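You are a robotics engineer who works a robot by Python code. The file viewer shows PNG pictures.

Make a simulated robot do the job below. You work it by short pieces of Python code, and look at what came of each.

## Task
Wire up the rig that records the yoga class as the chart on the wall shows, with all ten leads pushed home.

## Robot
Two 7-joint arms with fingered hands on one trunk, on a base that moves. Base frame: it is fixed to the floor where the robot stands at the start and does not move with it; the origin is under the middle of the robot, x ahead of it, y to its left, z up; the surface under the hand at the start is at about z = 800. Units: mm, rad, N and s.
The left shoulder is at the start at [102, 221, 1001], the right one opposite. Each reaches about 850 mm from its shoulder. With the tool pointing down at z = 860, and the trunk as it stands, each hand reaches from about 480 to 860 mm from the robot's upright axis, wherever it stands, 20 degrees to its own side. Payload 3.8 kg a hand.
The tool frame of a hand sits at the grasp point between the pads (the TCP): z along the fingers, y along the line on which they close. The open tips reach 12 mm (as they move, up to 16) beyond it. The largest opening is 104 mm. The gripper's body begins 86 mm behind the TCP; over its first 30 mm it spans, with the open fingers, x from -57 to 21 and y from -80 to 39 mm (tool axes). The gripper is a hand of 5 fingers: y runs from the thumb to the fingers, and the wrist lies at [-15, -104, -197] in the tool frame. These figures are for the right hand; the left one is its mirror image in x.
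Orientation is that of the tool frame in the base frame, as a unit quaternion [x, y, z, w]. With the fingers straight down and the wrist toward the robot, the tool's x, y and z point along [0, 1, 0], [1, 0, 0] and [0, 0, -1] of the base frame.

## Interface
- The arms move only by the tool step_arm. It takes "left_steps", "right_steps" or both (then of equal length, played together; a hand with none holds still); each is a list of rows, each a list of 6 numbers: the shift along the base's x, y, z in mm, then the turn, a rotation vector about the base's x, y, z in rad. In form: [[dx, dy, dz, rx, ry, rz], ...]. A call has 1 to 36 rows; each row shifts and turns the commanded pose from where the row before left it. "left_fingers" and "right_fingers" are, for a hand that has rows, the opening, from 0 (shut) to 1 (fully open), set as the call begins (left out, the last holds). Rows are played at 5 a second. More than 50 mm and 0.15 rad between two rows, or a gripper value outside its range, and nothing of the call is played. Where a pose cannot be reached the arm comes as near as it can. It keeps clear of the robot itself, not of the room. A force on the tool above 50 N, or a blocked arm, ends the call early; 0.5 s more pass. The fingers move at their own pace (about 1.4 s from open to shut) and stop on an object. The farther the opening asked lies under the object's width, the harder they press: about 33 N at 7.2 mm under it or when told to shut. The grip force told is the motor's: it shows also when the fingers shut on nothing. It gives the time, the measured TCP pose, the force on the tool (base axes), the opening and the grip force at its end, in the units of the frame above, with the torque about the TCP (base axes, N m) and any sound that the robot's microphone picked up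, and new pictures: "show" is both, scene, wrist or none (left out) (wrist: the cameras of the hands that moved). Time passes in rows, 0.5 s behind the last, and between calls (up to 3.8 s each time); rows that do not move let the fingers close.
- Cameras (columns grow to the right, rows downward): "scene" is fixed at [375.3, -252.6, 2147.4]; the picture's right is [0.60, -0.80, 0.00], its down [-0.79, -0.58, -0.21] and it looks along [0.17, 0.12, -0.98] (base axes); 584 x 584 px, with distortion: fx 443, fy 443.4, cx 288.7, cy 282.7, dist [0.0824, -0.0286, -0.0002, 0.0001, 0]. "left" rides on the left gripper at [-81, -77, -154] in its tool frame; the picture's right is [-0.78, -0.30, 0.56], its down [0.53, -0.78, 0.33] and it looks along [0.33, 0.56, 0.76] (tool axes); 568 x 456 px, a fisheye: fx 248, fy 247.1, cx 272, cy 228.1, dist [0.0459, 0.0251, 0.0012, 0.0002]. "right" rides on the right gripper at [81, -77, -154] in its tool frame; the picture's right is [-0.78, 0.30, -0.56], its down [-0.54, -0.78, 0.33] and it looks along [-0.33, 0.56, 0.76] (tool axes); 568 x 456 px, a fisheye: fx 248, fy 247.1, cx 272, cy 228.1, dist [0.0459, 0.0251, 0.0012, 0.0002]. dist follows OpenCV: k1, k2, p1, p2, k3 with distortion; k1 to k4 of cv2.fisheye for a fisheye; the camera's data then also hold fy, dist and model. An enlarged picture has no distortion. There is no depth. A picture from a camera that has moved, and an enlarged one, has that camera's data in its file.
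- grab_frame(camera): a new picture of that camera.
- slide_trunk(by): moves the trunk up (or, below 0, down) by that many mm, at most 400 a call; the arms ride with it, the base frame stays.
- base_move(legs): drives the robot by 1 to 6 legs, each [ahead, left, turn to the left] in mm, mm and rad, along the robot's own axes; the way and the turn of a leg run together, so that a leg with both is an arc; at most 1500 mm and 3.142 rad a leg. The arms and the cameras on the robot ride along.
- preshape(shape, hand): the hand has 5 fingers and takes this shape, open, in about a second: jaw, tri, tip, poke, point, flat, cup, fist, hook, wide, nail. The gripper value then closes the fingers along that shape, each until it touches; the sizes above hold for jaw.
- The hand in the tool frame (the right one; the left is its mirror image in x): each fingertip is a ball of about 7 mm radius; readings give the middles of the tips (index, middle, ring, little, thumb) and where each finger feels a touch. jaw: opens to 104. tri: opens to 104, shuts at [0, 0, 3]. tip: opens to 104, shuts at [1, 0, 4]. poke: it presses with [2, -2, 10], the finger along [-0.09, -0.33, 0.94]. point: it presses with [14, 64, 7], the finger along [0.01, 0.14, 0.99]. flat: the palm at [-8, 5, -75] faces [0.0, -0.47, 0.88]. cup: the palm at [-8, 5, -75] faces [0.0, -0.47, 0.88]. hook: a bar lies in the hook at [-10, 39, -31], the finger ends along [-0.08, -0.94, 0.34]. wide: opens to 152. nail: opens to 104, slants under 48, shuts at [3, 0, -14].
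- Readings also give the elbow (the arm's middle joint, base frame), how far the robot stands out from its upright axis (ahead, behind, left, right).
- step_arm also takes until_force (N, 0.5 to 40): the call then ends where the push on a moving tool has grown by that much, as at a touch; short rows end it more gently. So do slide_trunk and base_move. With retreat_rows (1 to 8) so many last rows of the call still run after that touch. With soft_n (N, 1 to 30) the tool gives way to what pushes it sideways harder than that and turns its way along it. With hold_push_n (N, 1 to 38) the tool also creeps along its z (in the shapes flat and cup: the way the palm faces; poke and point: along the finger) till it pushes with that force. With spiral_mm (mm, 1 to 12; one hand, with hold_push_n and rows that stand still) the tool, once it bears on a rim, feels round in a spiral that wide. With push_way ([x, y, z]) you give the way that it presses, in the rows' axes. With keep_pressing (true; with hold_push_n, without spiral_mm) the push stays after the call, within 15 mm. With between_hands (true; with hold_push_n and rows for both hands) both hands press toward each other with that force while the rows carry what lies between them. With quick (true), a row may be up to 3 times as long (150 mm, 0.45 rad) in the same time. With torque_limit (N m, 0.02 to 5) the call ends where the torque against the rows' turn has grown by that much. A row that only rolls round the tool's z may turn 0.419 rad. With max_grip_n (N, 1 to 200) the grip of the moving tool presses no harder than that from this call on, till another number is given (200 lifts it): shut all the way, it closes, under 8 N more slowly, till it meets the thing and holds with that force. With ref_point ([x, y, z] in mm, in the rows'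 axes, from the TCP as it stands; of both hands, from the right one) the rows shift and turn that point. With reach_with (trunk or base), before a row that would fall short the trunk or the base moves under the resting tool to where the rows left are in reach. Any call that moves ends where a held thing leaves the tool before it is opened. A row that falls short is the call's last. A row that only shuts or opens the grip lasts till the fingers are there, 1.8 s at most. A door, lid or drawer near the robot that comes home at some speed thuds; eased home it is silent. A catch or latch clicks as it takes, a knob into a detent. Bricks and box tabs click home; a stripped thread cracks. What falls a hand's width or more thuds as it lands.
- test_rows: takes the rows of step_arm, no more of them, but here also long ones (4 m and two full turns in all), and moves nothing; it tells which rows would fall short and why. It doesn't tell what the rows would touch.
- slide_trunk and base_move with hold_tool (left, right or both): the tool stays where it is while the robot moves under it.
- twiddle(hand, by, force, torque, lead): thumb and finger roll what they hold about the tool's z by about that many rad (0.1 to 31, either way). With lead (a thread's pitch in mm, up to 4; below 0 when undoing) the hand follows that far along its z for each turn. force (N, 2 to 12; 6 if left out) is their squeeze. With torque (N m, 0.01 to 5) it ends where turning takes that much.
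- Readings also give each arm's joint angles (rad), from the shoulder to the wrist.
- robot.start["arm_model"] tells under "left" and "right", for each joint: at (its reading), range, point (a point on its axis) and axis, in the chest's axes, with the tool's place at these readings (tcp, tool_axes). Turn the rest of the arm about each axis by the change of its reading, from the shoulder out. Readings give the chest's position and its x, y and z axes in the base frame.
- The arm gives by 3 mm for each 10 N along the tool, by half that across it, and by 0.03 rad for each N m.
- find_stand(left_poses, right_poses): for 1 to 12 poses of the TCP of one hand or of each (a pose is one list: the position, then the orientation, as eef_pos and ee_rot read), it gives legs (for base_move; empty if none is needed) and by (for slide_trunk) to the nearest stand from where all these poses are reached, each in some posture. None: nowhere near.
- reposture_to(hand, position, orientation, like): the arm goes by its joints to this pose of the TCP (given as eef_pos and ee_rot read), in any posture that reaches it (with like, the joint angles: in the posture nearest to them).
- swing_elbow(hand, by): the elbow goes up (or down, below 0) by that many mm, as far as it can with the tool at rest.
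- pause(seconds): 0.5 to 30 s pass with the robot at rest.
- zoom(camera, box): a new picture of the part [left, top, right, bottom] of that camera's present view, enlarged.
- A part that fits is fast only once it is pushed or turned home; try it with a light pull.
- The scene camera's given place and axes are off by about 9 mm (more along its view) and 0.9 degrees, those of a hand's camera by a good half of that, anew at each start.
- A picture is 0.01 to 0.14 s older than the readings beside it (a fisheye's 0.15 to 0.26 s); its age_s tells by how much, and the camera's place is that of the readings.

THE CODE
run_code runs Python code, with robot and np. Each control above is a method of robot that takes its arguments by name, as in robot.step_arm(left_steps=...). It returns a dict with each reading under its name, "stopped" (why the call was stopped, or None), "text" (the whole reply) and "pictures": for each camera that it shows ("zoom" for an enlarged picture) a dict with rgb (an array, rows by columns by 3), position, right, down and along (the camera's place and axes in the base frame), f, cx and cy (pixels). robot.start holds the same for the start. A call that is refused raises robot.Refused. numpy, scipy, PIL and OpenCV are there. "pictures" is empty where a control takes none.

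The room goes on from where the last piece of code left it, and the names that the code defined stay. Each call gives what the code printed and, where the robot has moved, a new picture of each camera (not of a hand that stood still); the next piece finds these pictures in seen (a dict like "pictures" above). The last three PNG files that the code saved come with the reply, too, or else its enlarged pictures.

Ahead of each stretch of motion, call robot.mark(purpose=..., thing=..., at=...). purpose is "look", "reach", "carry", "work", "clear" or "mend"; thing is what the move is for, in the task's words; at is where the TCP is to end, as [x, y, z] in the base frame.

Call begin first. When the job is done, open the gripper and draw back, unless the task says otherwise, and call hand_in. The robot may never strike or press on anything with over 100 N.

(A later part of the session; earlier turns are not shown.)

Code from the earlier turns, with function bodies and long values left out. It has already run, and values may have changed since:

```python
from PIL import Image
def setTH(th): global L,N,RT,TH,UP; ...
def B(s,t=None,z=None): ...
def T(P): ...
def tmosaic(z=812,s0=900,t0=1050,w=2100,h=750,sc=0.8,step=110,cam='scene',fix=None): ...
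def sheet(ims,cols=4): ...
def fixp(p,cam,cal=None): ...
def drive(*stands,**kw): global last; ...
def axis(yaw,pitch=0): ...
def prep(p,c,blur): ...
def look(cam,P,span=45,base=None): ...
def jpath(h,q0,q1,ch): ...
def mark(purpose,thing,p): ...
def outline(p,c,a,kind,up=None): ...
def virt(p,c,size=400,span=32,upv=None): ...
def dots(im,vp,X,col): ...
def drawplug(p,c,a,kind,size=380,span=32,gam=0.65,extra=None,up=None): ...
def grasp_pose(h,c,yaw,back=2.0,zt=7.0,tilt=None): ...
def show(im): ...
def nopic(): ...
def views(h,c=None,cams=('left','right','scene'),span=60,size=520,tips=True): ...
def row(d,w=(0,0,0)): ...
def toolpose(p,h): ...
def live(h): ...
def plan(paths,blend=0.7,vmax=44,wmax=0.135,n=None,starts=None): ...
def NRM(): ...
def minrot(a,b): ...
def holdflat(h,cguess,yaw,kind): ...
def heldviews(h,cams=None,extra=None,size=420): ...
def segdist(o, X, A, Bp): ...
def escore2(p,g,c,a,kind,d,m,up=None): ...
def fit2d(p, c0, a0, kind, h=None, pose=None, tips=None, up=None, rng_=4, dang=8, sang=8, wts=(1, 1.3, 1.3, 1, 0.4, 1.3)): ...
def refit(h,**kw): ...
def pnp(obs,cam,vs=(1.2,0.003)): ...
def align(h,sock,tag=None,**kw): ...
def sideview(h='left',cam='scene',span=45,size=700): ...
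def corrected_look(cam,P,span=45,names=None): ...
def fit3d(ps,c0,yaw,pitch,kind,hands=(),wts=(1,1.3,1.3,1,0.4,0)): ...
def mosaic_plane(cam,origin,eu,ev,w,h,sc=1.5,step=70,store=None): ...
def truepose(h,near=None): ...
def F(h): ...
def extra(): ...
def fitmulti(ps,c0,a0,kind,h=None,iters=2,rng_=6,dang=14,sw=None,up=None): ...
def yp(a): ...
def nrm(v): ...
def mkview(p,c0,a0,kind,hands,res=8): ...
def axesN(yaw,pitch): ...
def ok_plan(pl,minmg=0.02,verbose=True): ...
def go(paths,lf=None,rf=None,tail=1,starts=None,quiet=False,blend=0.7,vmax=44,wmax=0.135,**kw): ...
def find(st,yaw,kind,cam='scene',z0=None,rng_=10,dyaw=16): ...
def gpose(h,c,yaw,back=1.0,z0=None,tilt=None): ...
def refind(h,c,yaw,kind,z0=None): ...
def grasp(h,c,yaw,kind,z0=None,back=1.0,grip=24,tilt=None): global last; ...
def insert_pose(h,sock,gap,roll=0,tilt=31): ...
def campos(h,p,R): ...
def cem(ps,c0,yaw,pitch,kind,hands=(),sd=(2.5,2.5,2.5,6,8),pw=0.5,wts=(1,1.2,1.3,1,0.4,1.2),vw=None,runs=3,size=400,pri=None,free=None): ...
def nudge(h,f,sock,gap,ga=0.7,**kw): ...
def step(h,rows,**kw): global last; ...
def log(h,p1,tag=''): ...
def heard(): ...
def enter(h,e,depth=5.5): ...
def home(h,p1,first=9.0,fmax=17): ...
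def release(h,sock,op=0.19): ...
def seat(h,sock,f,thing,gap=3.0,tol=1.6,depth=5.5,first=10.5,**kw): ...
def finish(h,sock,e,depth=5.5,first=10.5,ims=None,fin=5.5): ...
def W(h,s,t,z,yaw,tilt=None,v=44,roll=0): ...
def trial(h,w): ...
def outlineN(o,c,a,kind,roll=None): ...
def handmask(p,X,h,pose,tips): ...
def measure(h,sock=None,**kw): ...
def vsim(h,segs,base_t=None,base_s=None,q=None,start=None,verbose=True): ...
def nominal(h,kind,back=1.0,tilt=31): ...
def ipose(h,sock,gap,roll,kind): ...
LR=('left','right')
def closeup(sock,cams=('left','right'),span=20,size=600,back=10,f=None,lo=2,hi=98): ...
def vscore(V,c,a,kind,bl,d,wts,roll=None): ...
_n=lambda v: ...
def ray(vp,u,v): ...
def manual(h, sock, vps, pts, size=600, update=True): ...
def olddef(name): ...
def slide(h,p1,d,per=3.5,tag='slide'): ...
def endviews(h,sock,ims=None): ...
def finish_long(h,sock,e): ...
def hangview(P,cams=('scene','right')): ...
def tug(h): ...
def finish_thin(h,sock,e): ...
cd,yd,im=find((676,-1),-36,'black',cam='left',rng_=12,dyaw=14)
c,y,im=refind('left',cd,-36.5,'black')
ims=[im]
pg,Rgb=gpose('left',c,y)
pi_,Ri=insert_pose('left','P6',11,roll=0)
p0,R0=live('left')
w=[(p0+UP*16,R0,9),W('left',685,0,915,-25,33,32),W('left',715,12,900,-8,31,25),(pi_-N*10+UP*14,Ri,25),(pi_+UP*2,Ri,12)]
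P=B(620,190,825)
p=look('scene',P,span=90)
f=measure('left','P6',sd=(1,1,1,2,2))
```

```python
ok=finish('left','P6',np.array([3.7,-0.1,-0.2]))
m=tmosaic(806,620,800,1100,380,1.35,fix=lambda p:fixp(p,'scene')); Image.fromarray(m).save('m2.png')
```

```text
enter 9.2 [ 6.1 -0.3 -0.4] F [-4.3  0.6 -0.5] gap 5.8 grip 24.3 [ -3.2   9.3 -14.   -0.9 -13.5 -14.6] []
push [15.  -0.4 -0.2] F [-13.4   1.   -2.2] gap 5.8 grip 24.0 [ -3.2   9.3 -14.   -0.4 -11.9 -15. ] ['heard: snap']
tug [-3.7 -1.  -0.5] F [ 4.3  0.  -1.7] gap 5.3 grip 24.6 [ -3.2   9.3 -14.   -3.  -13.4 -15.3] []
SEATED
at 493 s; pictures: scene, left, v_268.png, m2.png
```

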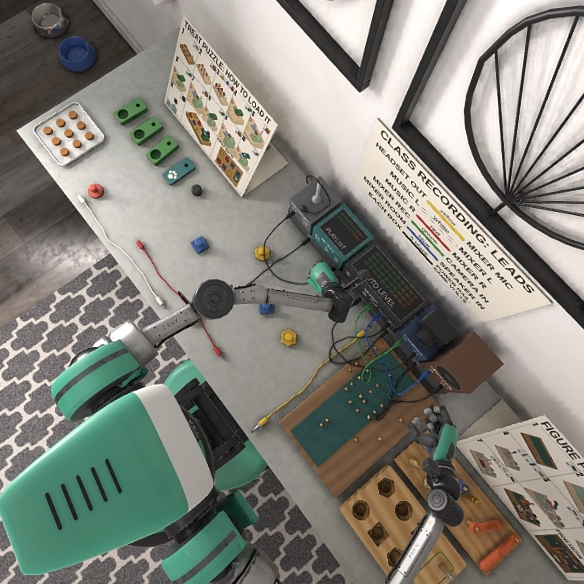

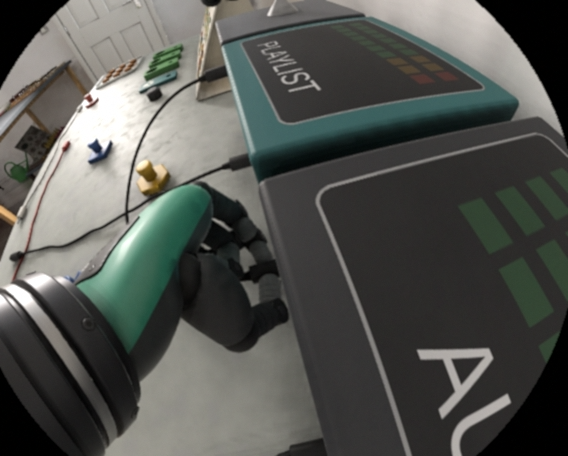

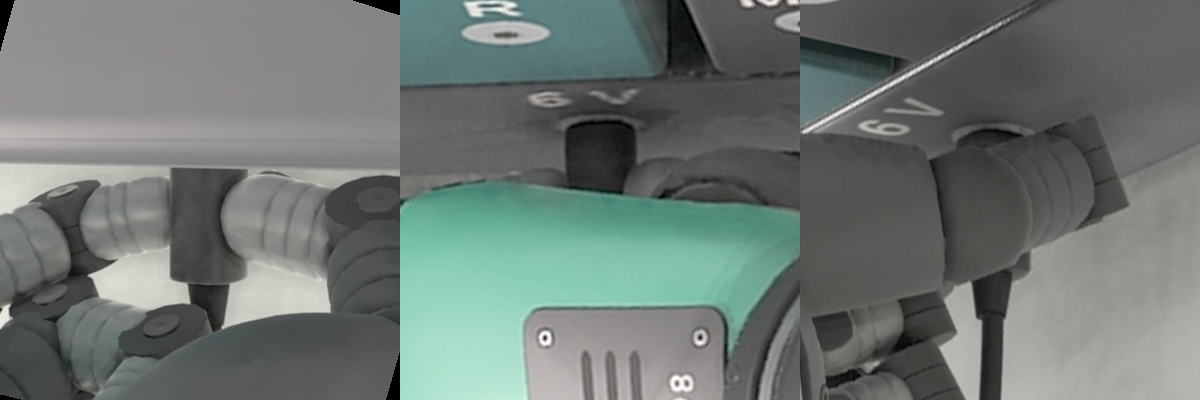

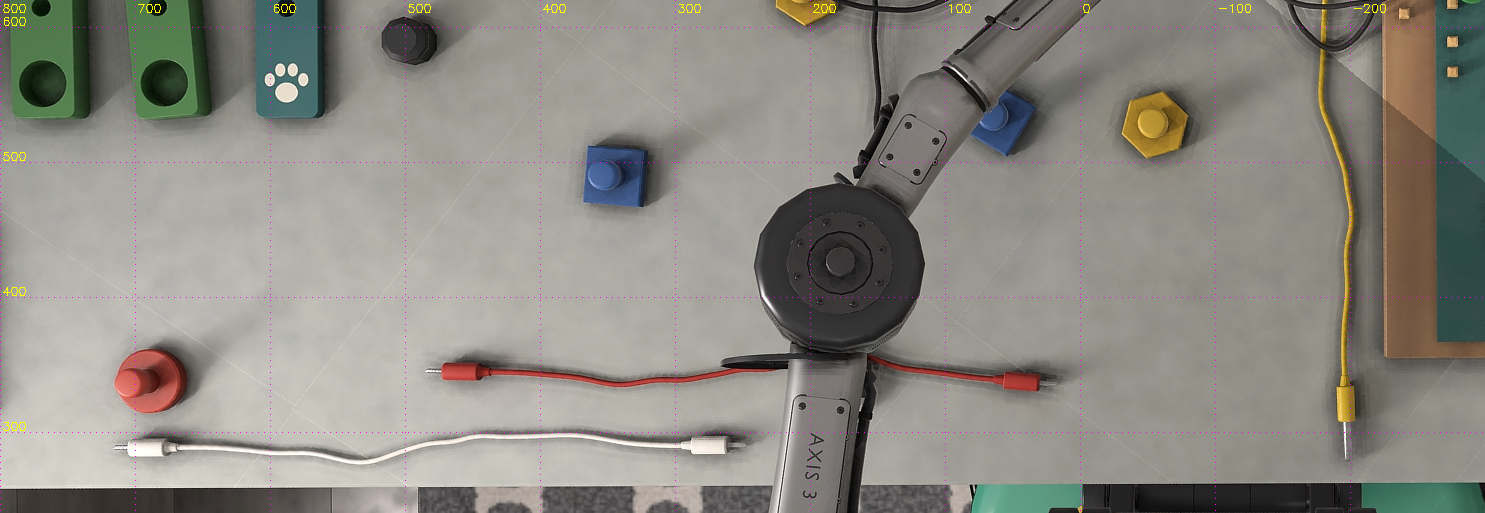

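```python
cq,yq=B(340,162,806.5),172
pgq,Rgq=gpose('left',cq,yq)
p0,R0=live('left'); u=-R0[:,2]-NRM()*(-R0[:,2]@NRM()); u/=np.linalg.norm(u)
ret=[(p0+u*20-N*3,R0,12),(p0+u*42-N*30,R0,25)]
mid=[W('left',630,50,945,25),W('left',510,110,945,95),W('left',390,150,905,150)]
trial('left',ret+mid+[(pgq+UP*18,Rgq,25),(pgq,Rgq)])
try:
    cq2,yq2,im=find((340,162),172,'black',cam='left',rng_=12,dyaw=14); show(im)
except Exception as e: print(e)
```

```text
left sim err 1.7 margin,row,joint (0.0, 12, 6) q [ 1.26  1.39 -1.55  1.98 -1.01  1.38  2.01] elbow [ 206.  409. 1082.]
    30 every row is in reach | left fingertips at the last pose, as now bent (base frame): [[365.0, 63.0, 810.0], [401.0, 60.0, 842.0], [41
left black [346.9 155.9 806.2] 181.7 score 23.9
at 493 s; pictures: scene, v_269.png
```

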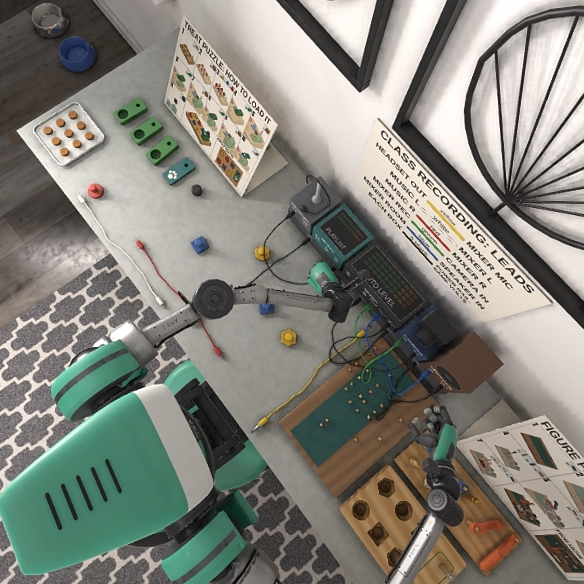

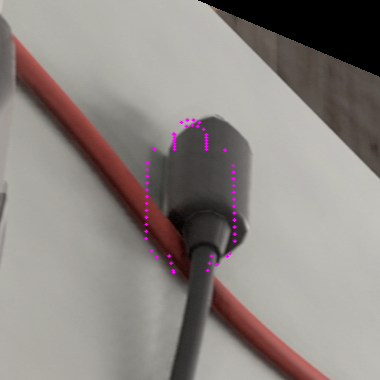

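```python
cq,yq=B(338,163,806.5),178
pgq,Rgq=gpose('left',cq,yq)
mark('clear','black lead at rail 6V',ret[-1][0])
ret=release('left','P6',0.2)
mark('reach','black lead for 5 V, free plug',pgq)
go({'left':ret+mid+[(pgq+UP*26,Rgq,25)],'right':[W('right',650,-300,980,88,42,5)]},lf=0.23,tail=2)
ps=[p for p in [look(cam,cq+axis(yq)*5,44) for cam in('left','scene','right')] if p is not None]
f=cem(ps,cq+UP*1,yq,-4,'black',['left'],sd=(3,3,1.2,4,4),free=[0]+[2.0]*(len(ps)-1),runs=3)
print(T(f['c']),yp(f['a']),f['all']); show(sheet(f['ims'],3))
```

```text
released [ 0.8 -0.5  0.2] 23.3 []
left sim err 1.6 margin,row,joint (0.0, 12, 6) q [ 1.29  1.48 -1.54  2.04 -0.96  1.35  2.08] elbow [ 185.  415. 1097.]
right sim err 0.0 margin,row,joint (0.11, 0, 7) q [ 1.19  1.22 -0.94  1.82 -1.55  0.79 -2.38] elbow [ 246. -581. 1071.]
left T [335.  164.6 821.5] yaw 177.9 pitch 0.2 F [-0.5  0.2  0.3] gap 23.8 grip 0.0 q [ 1.84  1.44 -2.13  2.02 -0.91  1.31  2.04]
right T [ 651.  -301.   979.2] yaw 88.0 pitch 11.0 F [ 0.3 -0.2 -0.6] gap 16.3 grip 0.0 q [ 2.04  1.24 -1.96  1.81 -1.27  0.53 -2.45]
  t 500.4 stopped: None | left_mean force: [0.11, -0.76, 0.02] | right_mean force: [-0.32, 0.11, 0.4] | left joints allow a turn about the tool's z of: [3.84, -0.698] | right joints allow a turn about the tool's z of: [2.618, -0.175]
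[341.44 161.46 807.01] (178.5, -3.0) [(56.3, array([ 3.4, -1.6, -0.7,  0.6,  0.7, 20.7,  0.2, -2. ])), (56.4, array([ 3.4, -1.5, -0.5,  0.5,  1. , 20.8,  0.1, -2. ])), (56.3, array([ 3.4, -1.6, -0.6,  0.5,  0.8, 20.8,  0.2, -2. ]))]
at 500 s; pictures: scene, right, left, v_270.png
```

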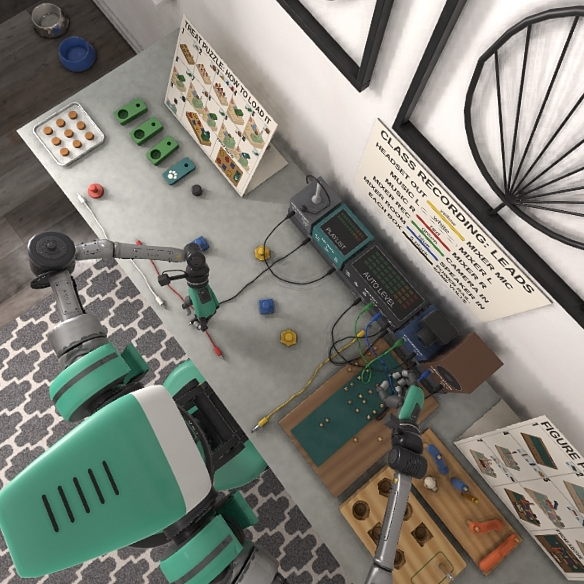

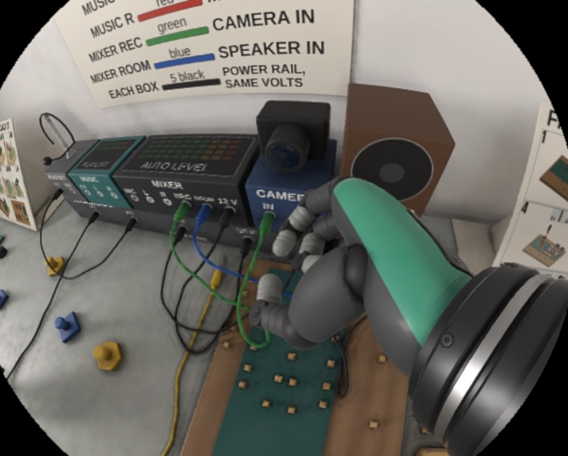

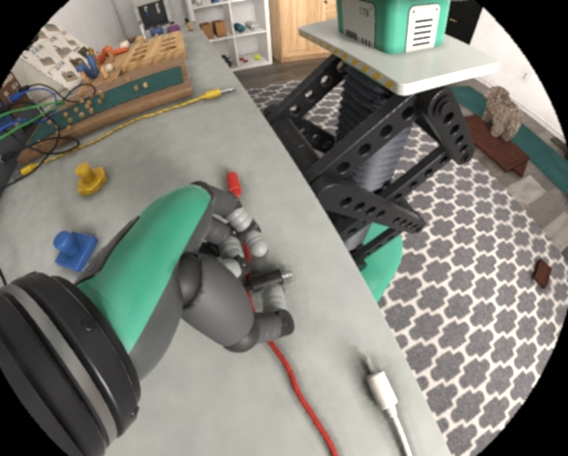

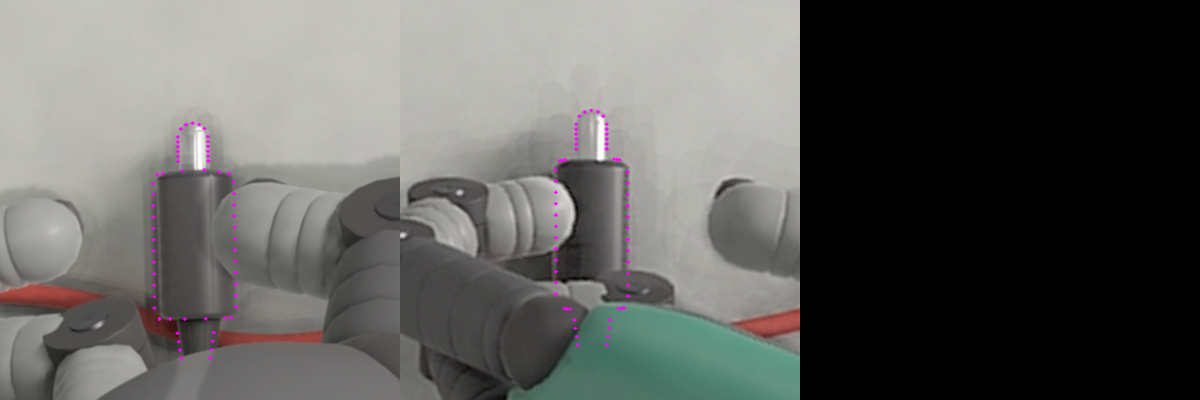

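```python
grasp('left',f['c'],178.5,'black',back=0.3)
pi_,Ri=insert_pose('left','M5',12,roll=0)
p0,R0=live('left')
w=[(p0+UP*16+N*2,R0,9),(p0+UP*60+N*25,R0,30),W('left',450,140,945,125),W('left',590,120,985,50),(pi_-N*40+UP*35,Ri,36),(pi_+UP*1,Ri,14)]
trial('left',w)
views('left',cams=('left','scene'),span=45,size=420)
```

```text
touch [-0.5 -0.8  0.4] [0.1 0.1 0.5] [None, [12.4, 0.9, -24.0], None, None, [2.1, -21.7, -6.7]] []
touch [-0.7 -0.8  0.2] [-0.1  0.1  2.7] [None, [11.2, 1.1, -24.2], None, None, [1.2, -21.6, -8.1]] []
shut [ 0.1  0.  -1.7] [0.1 0.  2.6] gap 9.1 grip 23.9 [ -4.    8.7 -13.9  -2.7 -13.1 -15.8] [[-3.1, 6.4, -11.5], None, None, None, [-1.7, -8.8, -14.4]] []
left sim err 8.9 margin,row,joint (0.0, 12, 6) q [ 1.91  0.46 -2.01  1.4  -2.1   1.55 -0.38] elbow [ 405.  232. 1151.]
    34 every row is in reach | left fingertips at the last pose, as now bent (base frame): [[740.0, -68.0, 903.0], [710.0, -74.0, 928.0], [
at 505 s; pictures: scene, left, v_271.png
```

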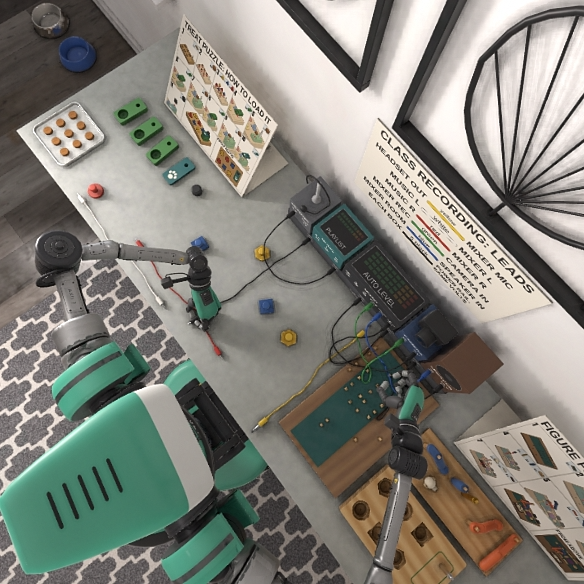

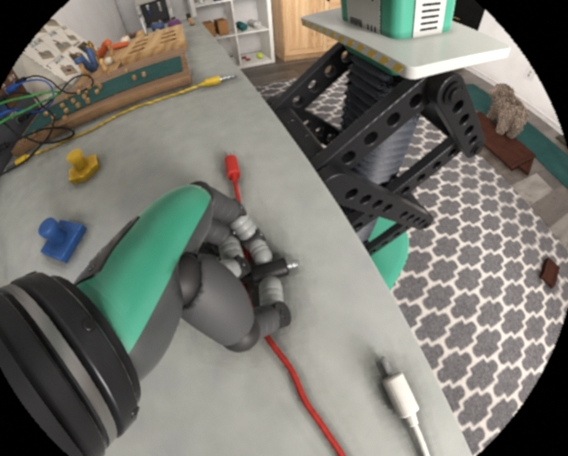

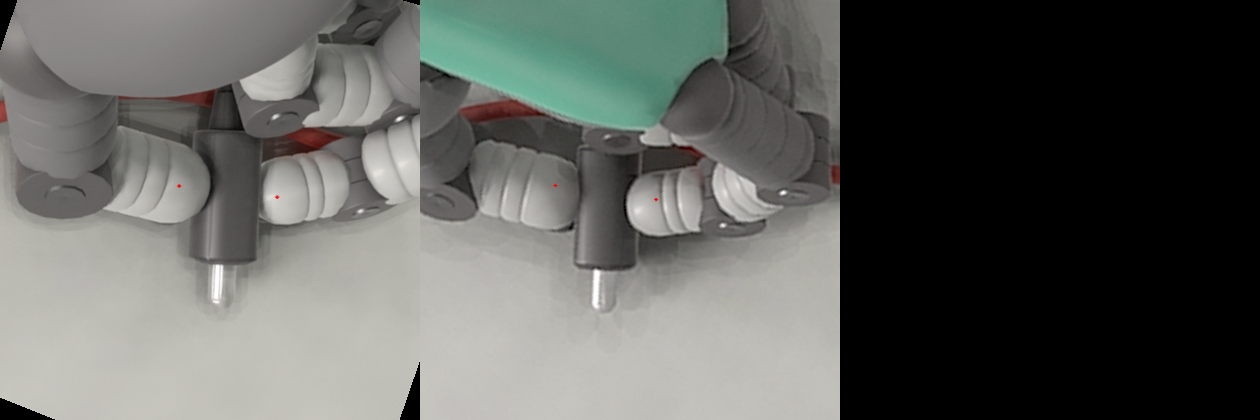

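```python
mark('carry','black lead to MUSIC 5V',pi_)
go({'left':w},tail=2)
f=measure('left','M5',sd=(1.3,1.3,1.6,3,6))
show(sheet(f['ims'],3))
```

```text
left sim err 8.9 margin,row,joint (0.0, 12, 6) q [ 1.91  0.46 -2.01  1.4  -2.1   1.55 -0.38] elbow [ 405.  232. 1151.]
left T [736.1 114.7 888.6] yaw 0.4 pitch -2.1 F [-0.1  0.1 -0.2] gap 6.8 grip 10.1 q [ 2.05  0.39 -2.21  1.41 -1.94  1.44 -0.33]
  t 512.4 stopped: None | left_mean force: [0.15, 0.05, -0.29] | left_touch: [[-4.1, 3.9, -13.2], -, -, -, [-3.9, -8.7, -14.0]] | right_mean force: [0.06, -0.01, -0.27] | left joints allow a turn about the tool's z of: [1.396, -3.665]
left rings [3, None, 7] scores [77.0, 77.0, 77.0] change [ 1.4 -0.5  0.6] yaw,pitch (-2.9, 2.8) was (0.5, -0.1) in hand [ -3.9  -2.  -11.5] [-0.9  -0.06  0.44]
   socket - tip (s,t,z) [10.43  0.07 -0.4 ]
at 512 s; pictures: scene, left, v_275.png
```

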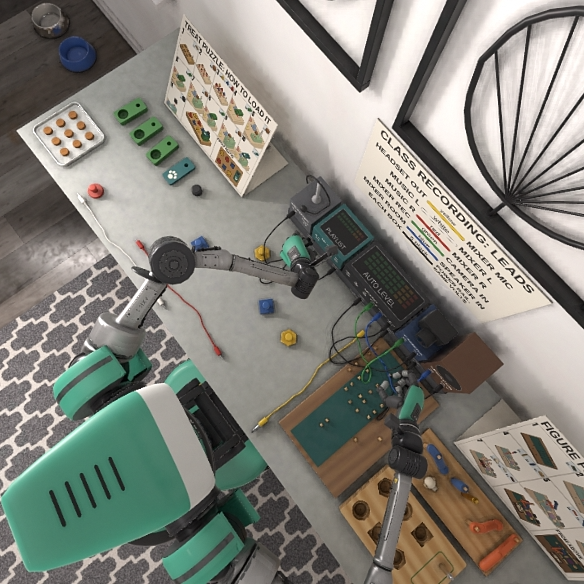

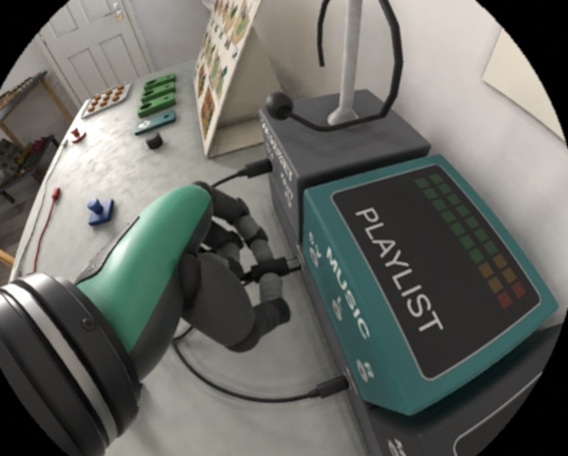

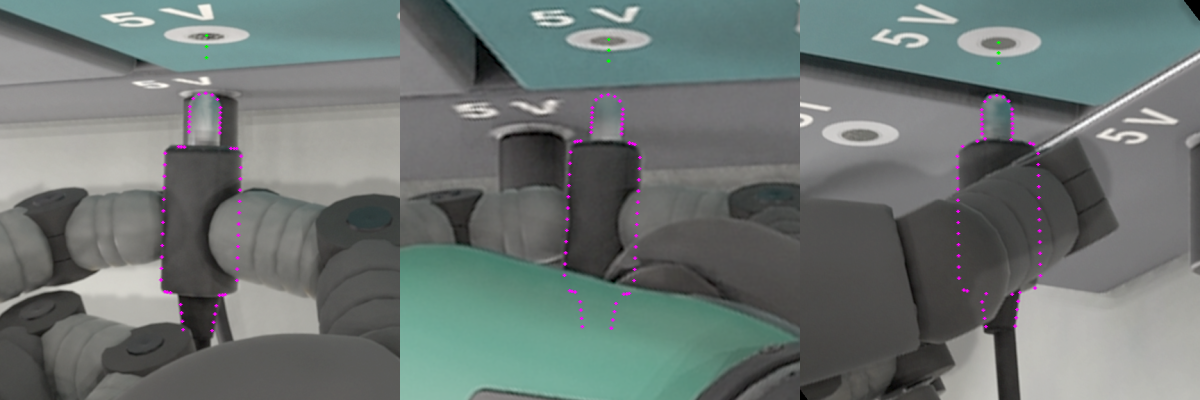

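```python
ok,f=seat('left','M5',f,'black lead into MUSIC 5V')
```

```text
left T [743.7 115.7 889.6] yaw 2.7 pitch -3.9 F [-0.5  0.6 -0.1] gap 6.8 grip 11.3 q [ 2.02  0.35 -2.19  1.31 -1.9   1.47 -0.37]
  t 513.7 stopped: None | left_mean force: [-0.2, -0.14, 0.05] | left_touch: [[-4.4, 5.0, -12.9], -, -, -, [-4.2, -8.1, -13.4]] | right_mean force: [-0.37, -0.02, -0.08] | left joints allow a turn about the tool's z of: [1.571, -3.665]
left rings [1, None, 6] scores [70.5, 70.9, 70.4] change [ 0.3  0.3 -1.9] yaw,pitch (-0.9, 1.0) was (-0.7, 1.2) in hand [-3.4 -1.2 -9.9] [-0.9  -0.06  0.44]
   socket - tip (s,t,z) [ 2.44 -0.64 -0.02]
enter 7.9 [ 5.4 -2.2 -0.9] F [-4.   0.4  0.3] gap 6.7 grip 23.8 [ -3.9   9.9 -12.7  -2.8 -12.4 -15.9] []
push [11.8 -1.   0.7] F [-9.6 -0.3 -0. ] gap 6.7 grip 23.6 [ -3.   10.5 -13.   -2.8 -12.4 -15.9] ['heard: snap']
tug [-0.1 -0.9 -0.7] F [2.5 0.6 0.6] gap 6.2 grip 23.9 [ -3.2   9.  -13.1  -4.  -13.2 -16.3] []
SEATED
at 518 s; pictures: scene, left, v_279.png
```

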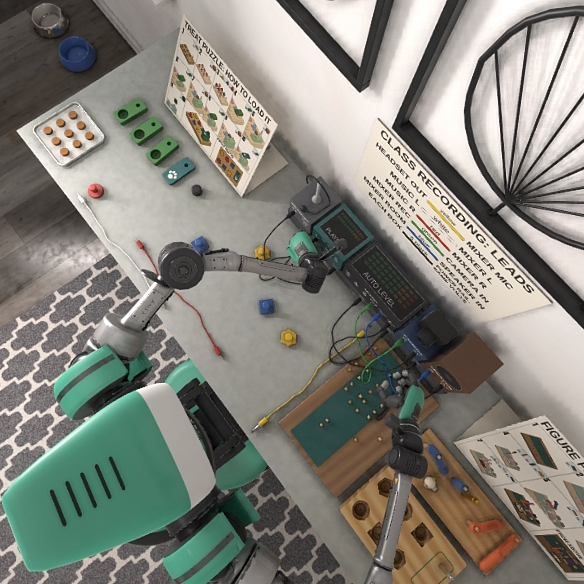

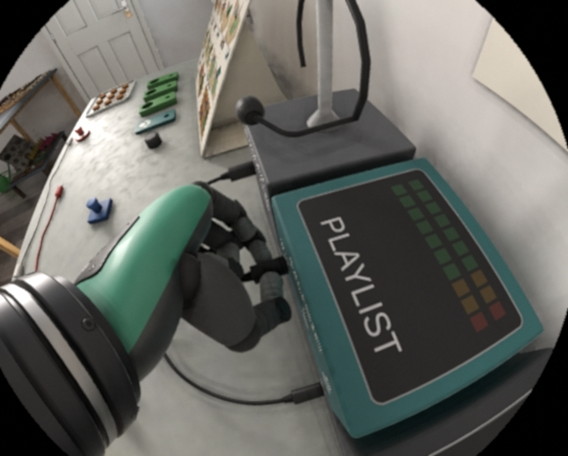

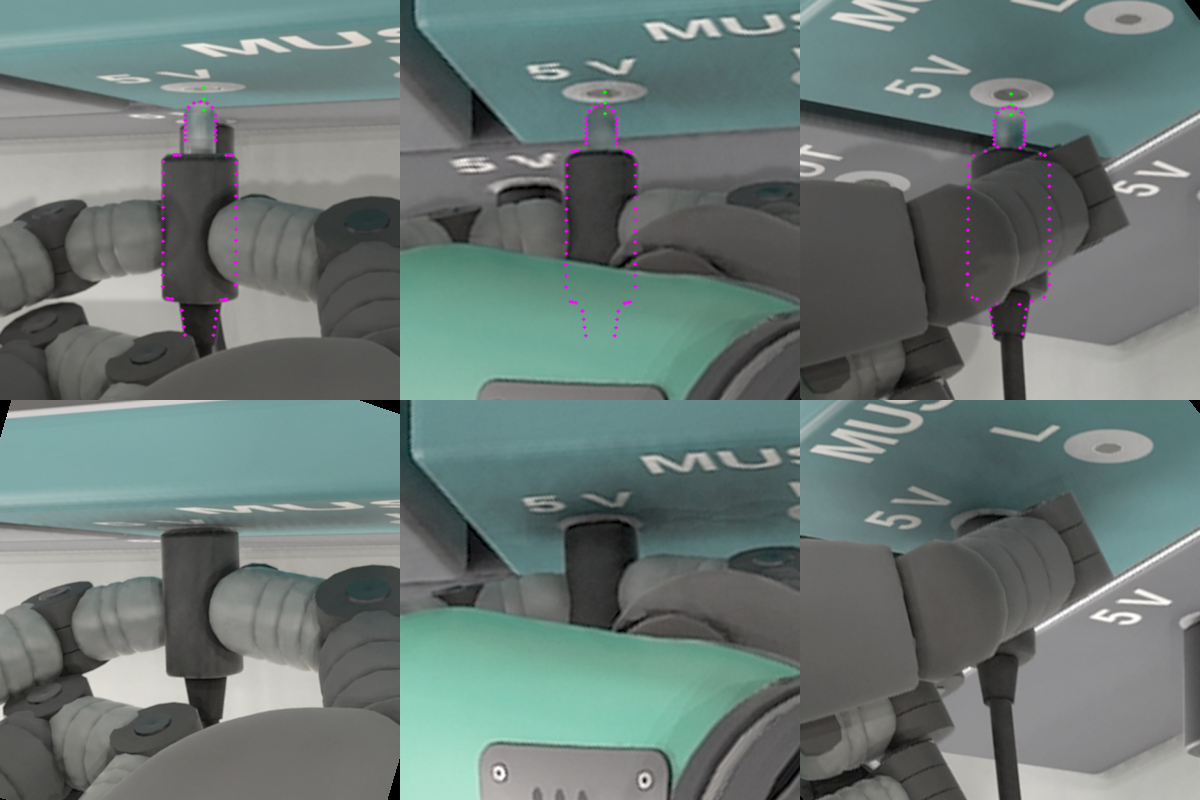

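```python
side=W('left',540,125,945,-88,37)
mark('clear','black lead at MUSIC 5V',side[0])
ret=release('left','M5',0.2)
go({'left':ret+[W('left',640,120,975,-35,34),side],'right':[W('right',670,-385,968,92,42,6)]},lf=0.23,tail=0)
cr,yr,im=find((337,43),-94,'red',rng_=10,dyaw=12); show(im)
pgr,Rgr=gpose('left',cr,yr)
pi_,Ri=ipose('left','XR',13,-27,'red')
w1=[W('left',342,60,890,-90,45,30),W('left',375,125,1095,-80,76),W('left',415,70,1205,-70,88),W('left',440,-225,1205,-55,88,34),W('left',520,-190,1110,-40,66),W('left',590,-140,990,-20,42,roll=-12)]
for bs in(-40,-65):
    q,st=vsim('left',[('pick',[(pgr+UP*50,Rgr),(pgr,Rgr)]),('drag',w1)],-195,bs)
```

```text
released [ 0.3 -0.4  0.1] 22.0 []
left sim err 0.0 margin,row,joint (0.22, 14, 4) q [ 1.34  1.62 -1.25  2.25 -1.59  0.61 -2.26] elbow [ 149.  420. 1118.]
right sim err 0.0 margin,row,joint (0.17, 17, 7) q [ 1.15  1.2  -0.84  1.53 -1.25  0.92 -2.83] elbow [ 248. -580. 1060.]
left T [539.6 124.  945.8] yaw -88.1 pitch 5.8 F [0.2 0.7 1.2] gap 24.7 grip 0.0 q [ 2.26  1.62 -2.17  2.24 -1.64  0.64 -2.25]
right T [ 669.9 -384.7  968.2] yaw 92.1 pitch 11.1 F [ 0.5 -0.5 -0.1] gap 16.3 grip 0.1 q [ 1.89  1.26 -1.8   1.52 -0.87  0.71 -3.  ]
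  t 522.8 stopped: None | left joints allow a turn about the tool's z of: [0.349, -5.585] | right joints allow a turn about the tool's z of: [2.269, 0.0]
scene red [338.1  44.4 806.6] -95.7 score 33.0
pick     8 left sim err 0.0 margin,row,joint (0.16, 5, 4) q [ 0.96  1.71 -1.42  2.28 -1.88  0.22 -2.43] elbow [  14.  317. 1131.]
          sh-wrist 296..324
drag     31 left sim err 235.8 margin,row,joint (0.0, 3, 7) q [-0.85  2.57  0.99  1.76  1.19 -1.25 -3.  ] elbow [ 248.  162. 1240.]
          sh-wrist 250..441
pick     7 left sim err 0.0 margin,row,joint (0.23, 4, 4) q [ 1.05  1.64 -1.47  2.21 -1.8   0.27 -2.49] elbow [   3.  317. 1116.]
          sh-wrist 313..333
drag     31 left sim err 12.7 margin,row,joint (0.0, 4, 7) q [ 1.93  0.45 -1.74  1.6  -2.19  1.46 -0.38] elbow [ 266.  124. 1166.]
          sh-wrist 260..474
at 523 s; pictures: scene, right, left, v_280.png
```

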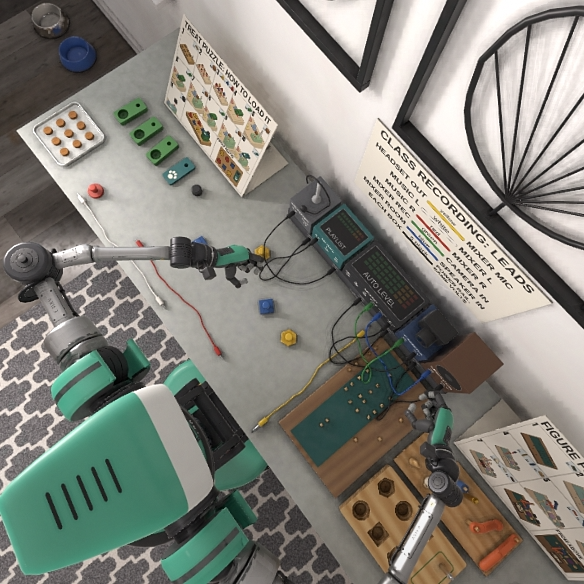

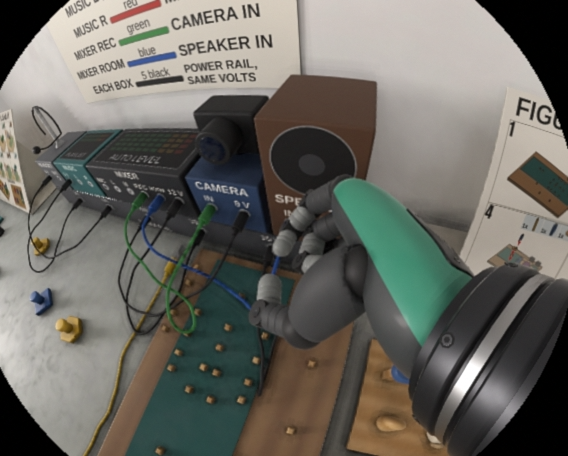

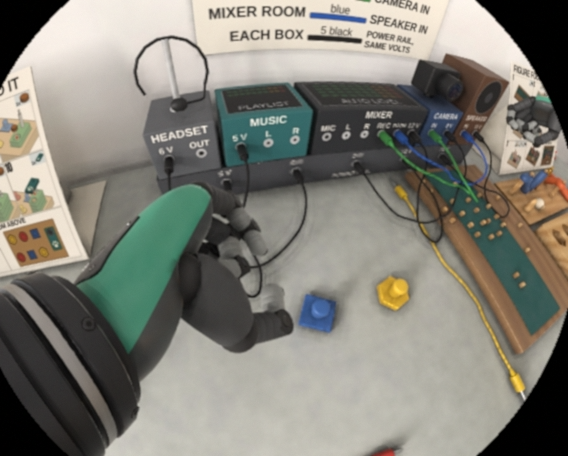

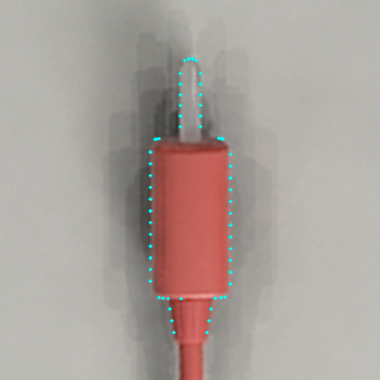

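```python
mark('reach','red lead, right plug',pgr)
drive((-85,-188))
go({'left':[(pgr+UP*55,Rgr,40),(pgr+UP*18,Rgr,20)]},tail=2)
c,y,im=refind('left',cr,yr,'red'); show(im)
w1=[W('left',344,55,890,-86,43,30),W('left',378,115,1095,-76,76),W('left',415,65,1205,-70,88),W('left',440,-225,1205,-55,88,34),W('left',510,-195,1110,-40,66),W('left',575,-145,1000,-20,42,roll=-12)]
trial('left',[(pgr,Rgr)]+w1)
```

```text
base [ -90.3 -192.6] 0.09
left T [381.   27.4 944.9] yaw -87.8 pitch 5.7 F [ 0.9 -0.2 -0.4] gap 24.7 grip 0.1 q [ 2.26  1.62 -2.17  2.24 -1.64  0.64 -2.25]
right T [ 511.2 -480.1  969.2] yaw 92.2 pitch 11.2 F [-1.1  0.3 -0.3] gap 16.3 grip 0.1 q [ 1.89  1.26 -1.8   1.52 -0.87  0.71 -3.  ]
  t 524.9 stopped: None | 
left sim err 0.0 margin,row,joint (0.26, 3, 4) q [ 1.07  1.6  -1.39  2.19 -1.76  0.35 -2.49] elbow [  -8.  323. 1110.]
left T [339.2  41.9 817.1] yaw -95.7 pitch 0.0 F [ 0.2 -0.5 -0.6] gap 24.7 grip 0.2 q [ 2.    1.6  -2.32  2.18 -1.76  0.37 -2.5 ]
  t 526.9 stopped: None | left_mean force: [0.0, 0.15, 0.29] | right_mean force: [0.01, -0.36, 0.06] | left joints allow a turn about the tool's z of: [0.0, 0.0]
left sees [338.1  44.7 806.6] (-95.5, 0.2) moved [-0.   0.3 -0. ] [40.8, 40.7] roll -17
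left sim err 19.6 margin,row,joint (0.0, 21, 5) q [ 1.94  0.4  -1.74  1.55 -2.17  1.45 -0.39] elbow [ 248.  117. 1175.]
    31 every row is in reach | left fingertips at the last pose, as now bent (base frame): [[524.0, -263.0, 1008.0], [488.0, -262.0, 1029.0
at 527 s; pictures: scene, right, left, v_281.png
```

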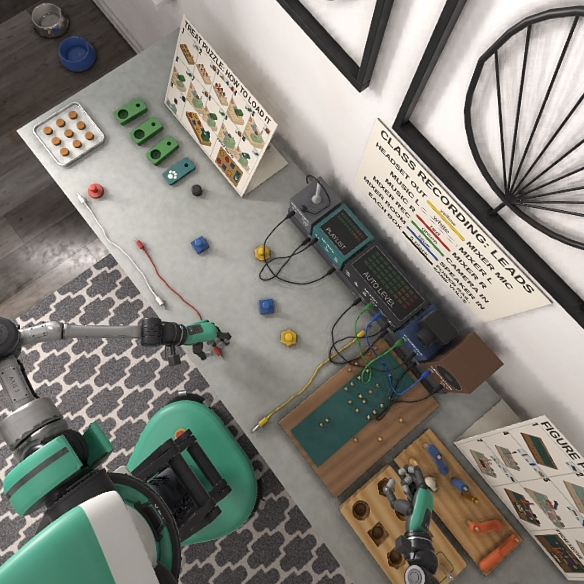

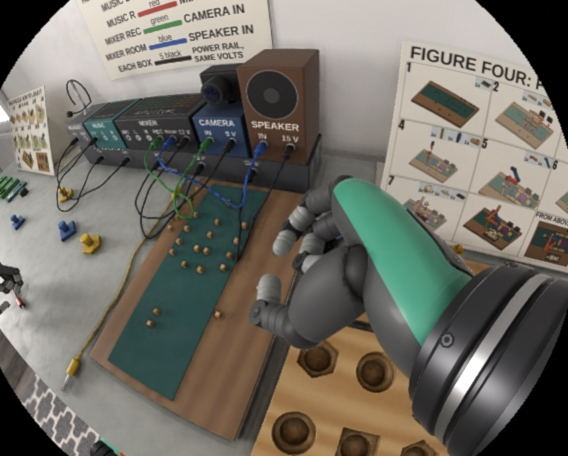

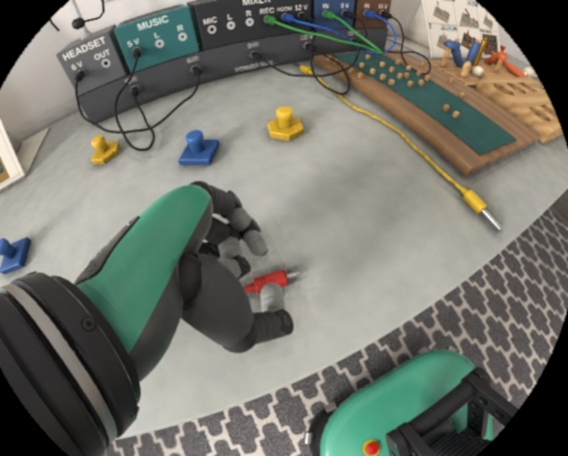

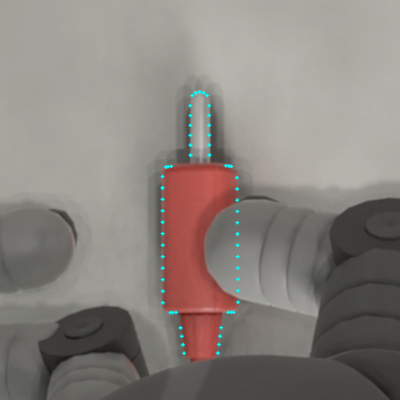

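```python
grasp('left',c,y,'red')
p0,R0=live('left')
mark('carry','red lead to MIXER R',pi_)
go({'left':[(p0+UP*16,R0,9)]+w1[:4]},tail=1,blend=0.9)
m=tmosaic(806,620,200,500,360,2.0,fix=lambda p:fixp(p,'scene')); show(m)
```

```text
touch [-0.3  1.5 -0.1] [ 0.2 -0.   0.6] [None, [11.6, 1.4, -23.9], None, None, [2.1, -22.4, -7.8]] []
touch [-0.2  1.2  0.1] [0.3 0.4 3.4] [None, [12.0, 1.5, -24.1], None, None, [2.4, -22.2, -6.7]] []
shut [ 1.5  2.1 -1.7] [-0.2 -0.4  1.6] gap 9.6 grip 18.6 [ -5.6  10.3 -14.1  -2.9 -12.7 -15.7] [[-5.1, 5.0, -12.0], None, None, None, [-4.1, -7.9, -14.6]] []
left sim err 26.2 margin,row,joint (0.0, 22, 5) q [ 1.75  0.71 -1.34  2.27 -2.86  1.27 -0.21] elbow [ 212.  199. 1132.]
left T [ 440.  -224.5 1204.4] yaw -55.2 pitch 56.9 F [0.5 0.1 0. ] gap 7.1 grip 10.3 q [ 2.01  0.73 -1.58  2.27 -2.85  1.22 -0.03]
  t 537.2 stopped: None | left_touch: [[-3.0, 4.6, -14.1], -, -, -, [-3.1, -7.1, -13.2]] | left joints allow a turn about the tool's z of: [0.0, -6.109]
at 537 s; pictures: scene, left, v_282.png
```

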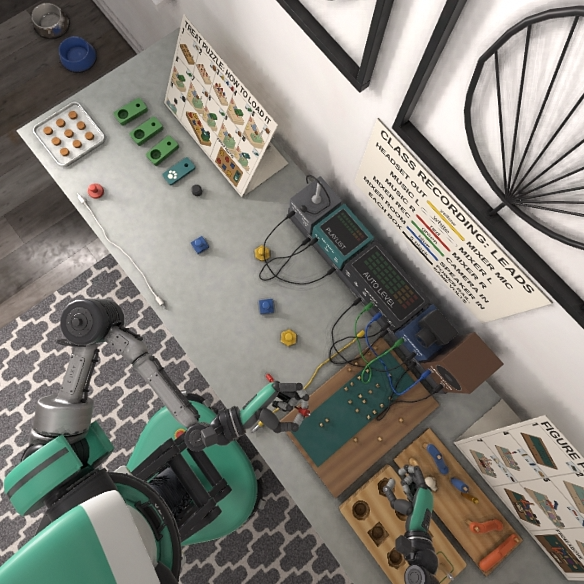

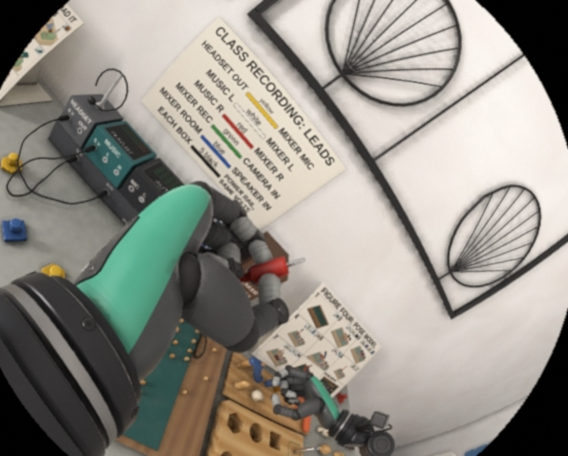

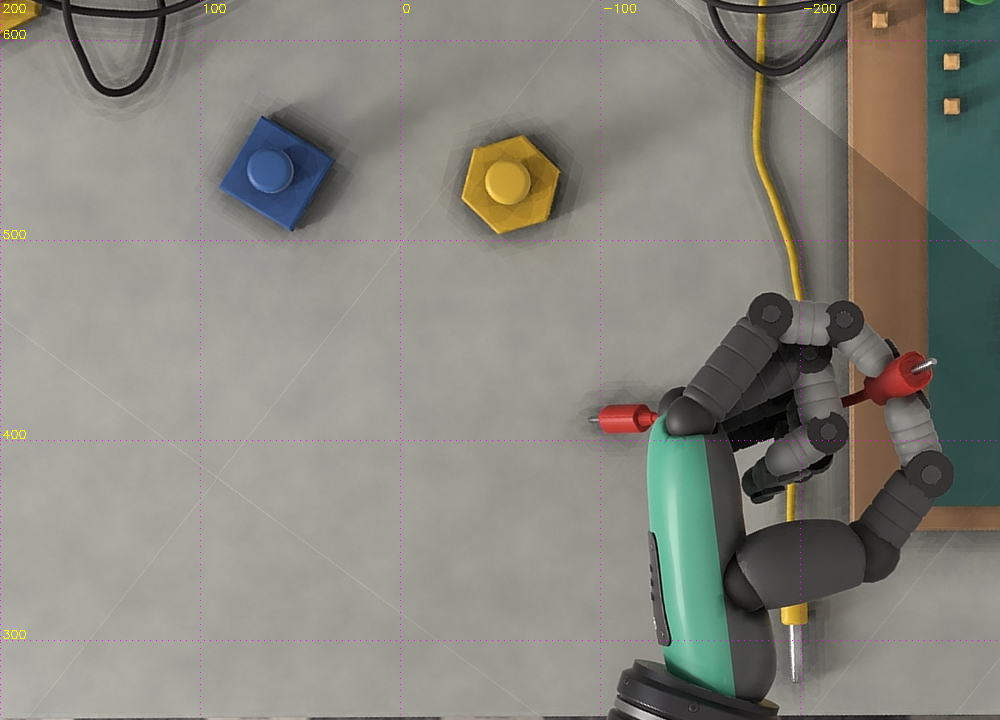

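```python
go({'left':[W('left',510,-200,1120,-40,66,36),W('left',575,-150,1020,-20,44,36,roll=-12)]},tail=0)
drive((72,-195),hold_tool='left')
go({'left':[(pi_-N*35+UP*28,Ri,36),(pi_-UP*1,Ri,14)]},tail=2)
f=measure('left','XR',cams=LR,sd=(1.3,1.3,1.6,3,6))
show(sheet(f['ims'],2))
```

```text
left sim err 0.0 margin,row,joint (0.01, 0, 5) q [ 2.    0.39 -1.76  1.56 -2.15  1.46 -0.36] elbow [ 247.  115. 1187.]
left T [ 575.5 -149.6 1019.5] yaw -17.3 pitch 12.8 F [ 0.5  0.1 -0.4] gap 6.9 grip 10.5 q [ 1.92  0.4  -1.67  1.56 -2.22  1.5  -0.39]
  t 540.1 stopped: None | left_touch: [[-2.7, 5.2, -12.7], -, -, -, [-2.7, -8.0, -15.0]] | left joints allow a turn about the tool's z of: [1.047, -3.84]
base [  73.9 -195.7] -0.08
left T [ 574.6 -149.1 1019.6] yaw -17.5 pitch 12.7 F [-0.3 -0.2  0.1] gap 6.9 grip 11.1 q [ 1.96  0.56 -1.64  2.17 -2.15  1.8  -0.05]
right T [ 671.8 -483.8  972. ] yaw 92.1 pitch 11.1 F [ 0.4 -0.5 -0.2] gap 16.3 grip 0.1 q [ 1.88  1.25 -1.8   1.51 -0.87  0.71 -3.  ]
  t 544.1 stopped: None | left_touch: [[-3.7, 4.6, -13.4], -, -, -, [-3.1, -6.8, -15.6]]
left sim err 0.0 margin,row,joint (0.26, 0, 6) q [ 1.81  0.44 -1.79  1.41 -1.95  1.37 -0.25] elbow [ 411.  126. 1136.]
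left T [ 730.1 -103.6  893.4] yaw -0.6 pitch -1.7 F [ 0.6 -0.  -0.1] gap 6.3 grip 10.7 q [ 1.7   0.45 -1.64  1.4  -2.05  1.45 -0.29]
  t 546.7 stopped: None | left_mean force: [-0.55, 0.09, -0.18] | left_touch: [[-3.3, 5.1, -12.1], -, -, -, [-2.0, -7.2, -14.0]] | right_mean force: [0.03, 0.07, 0.38] | left joints allow a turn about the tool's z of: [1.222, -3.665]
left rings [5, 5] scores [57.5, 58.4, 57.9] change [-0.2  0.   1.1] yaw,pitch (1.5, 7.9) was (0.3, 0.0) in hand [ -3.4  -2.  -12.2] [-0.93 -0.04  0.37]
   socket - tip (s,t,z) [12.63  0.51 -6.03]
at 547 s; pictures: scene, right, left, v_286.png
```

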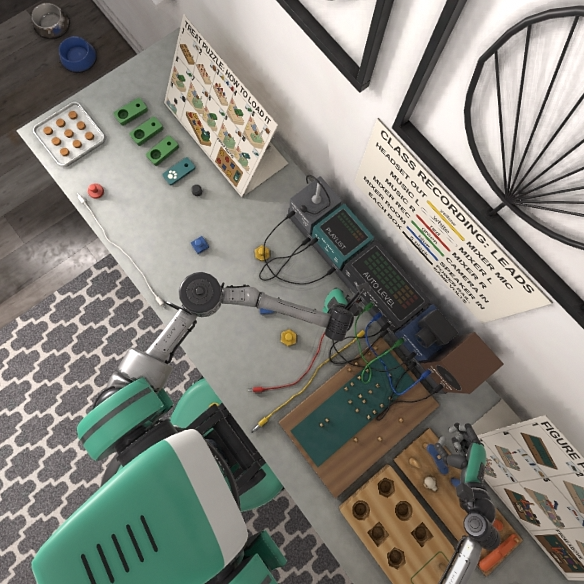

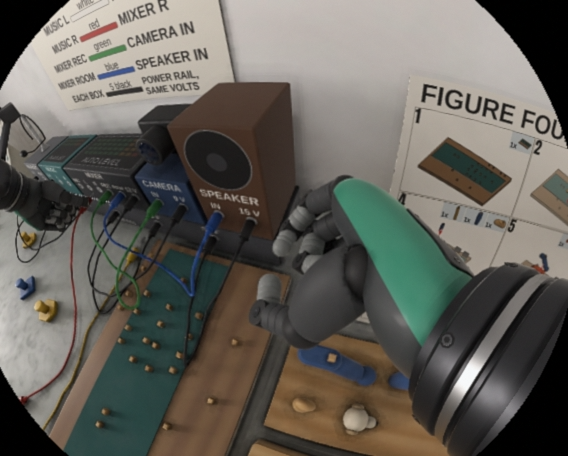

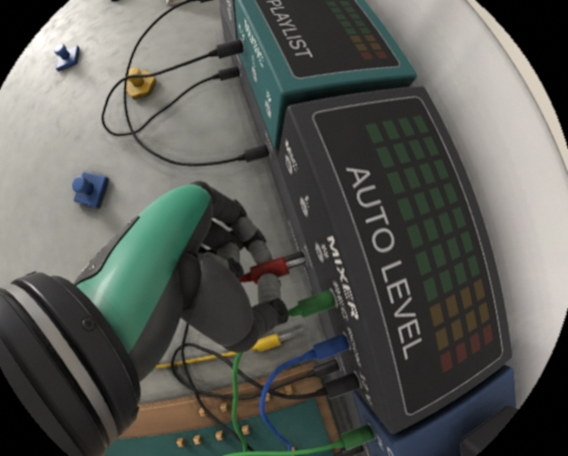

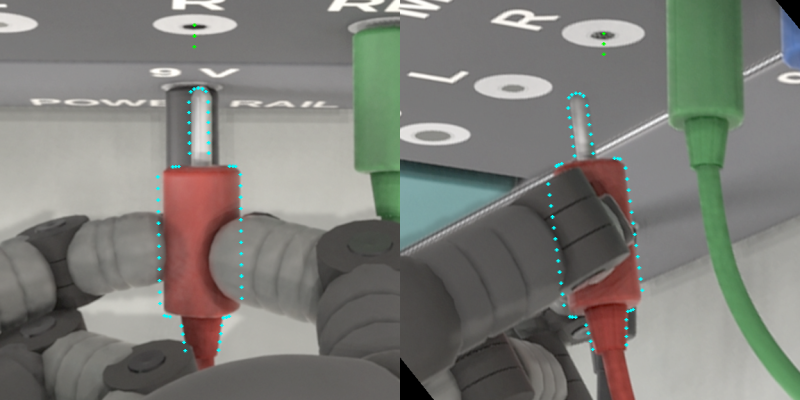

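```python
mark('work','red lead into MIXER R',f['tp']+N*(f['e'][0]+14))
nudge('left',f,'XR',3.3,0.7)
f=measure('left','XR',cams=LR,sd=(1,1,1,2,2))
vps=closeup('XR',cams=('left','right'),back=14,span=22,size=600)
```

```text
left T [ 739.3 -104.2  888.9] yaw -1.5 pitch -7.1 F [ 0.3 -0.2  0.4] gap 6.3 grip 11.2 q [ 1.7   0.39 -1.62  1.25 -1.97  1.47 -0.42]
  t 548.0 stopped: None | left_mean force: [0.28, -0.12, 0.07] | left_touch: [[-2.2, 4.6, -13.2], -, -, -, [-3.2, -7.0, -14.0]] | right_mean force: [0.11, -0.43, 0.21] | left joints allow a turn about the tool's z of: [3.84, -1.396]
left rings [2, 3] scores [55.2, 53.4, 55.1] change [ 0.4 -0.3 -1.1] yaw,pitch (0.2, 2.3) was (0.5, 2.4) in hand [ -3.3  -1.8 -11. ] [-0.93 -0.05  0.37]
   socket - tip (s,t,z) [2.22 1.4  0.14]
at 548 s; pictures: scene, left, v_292.png
```

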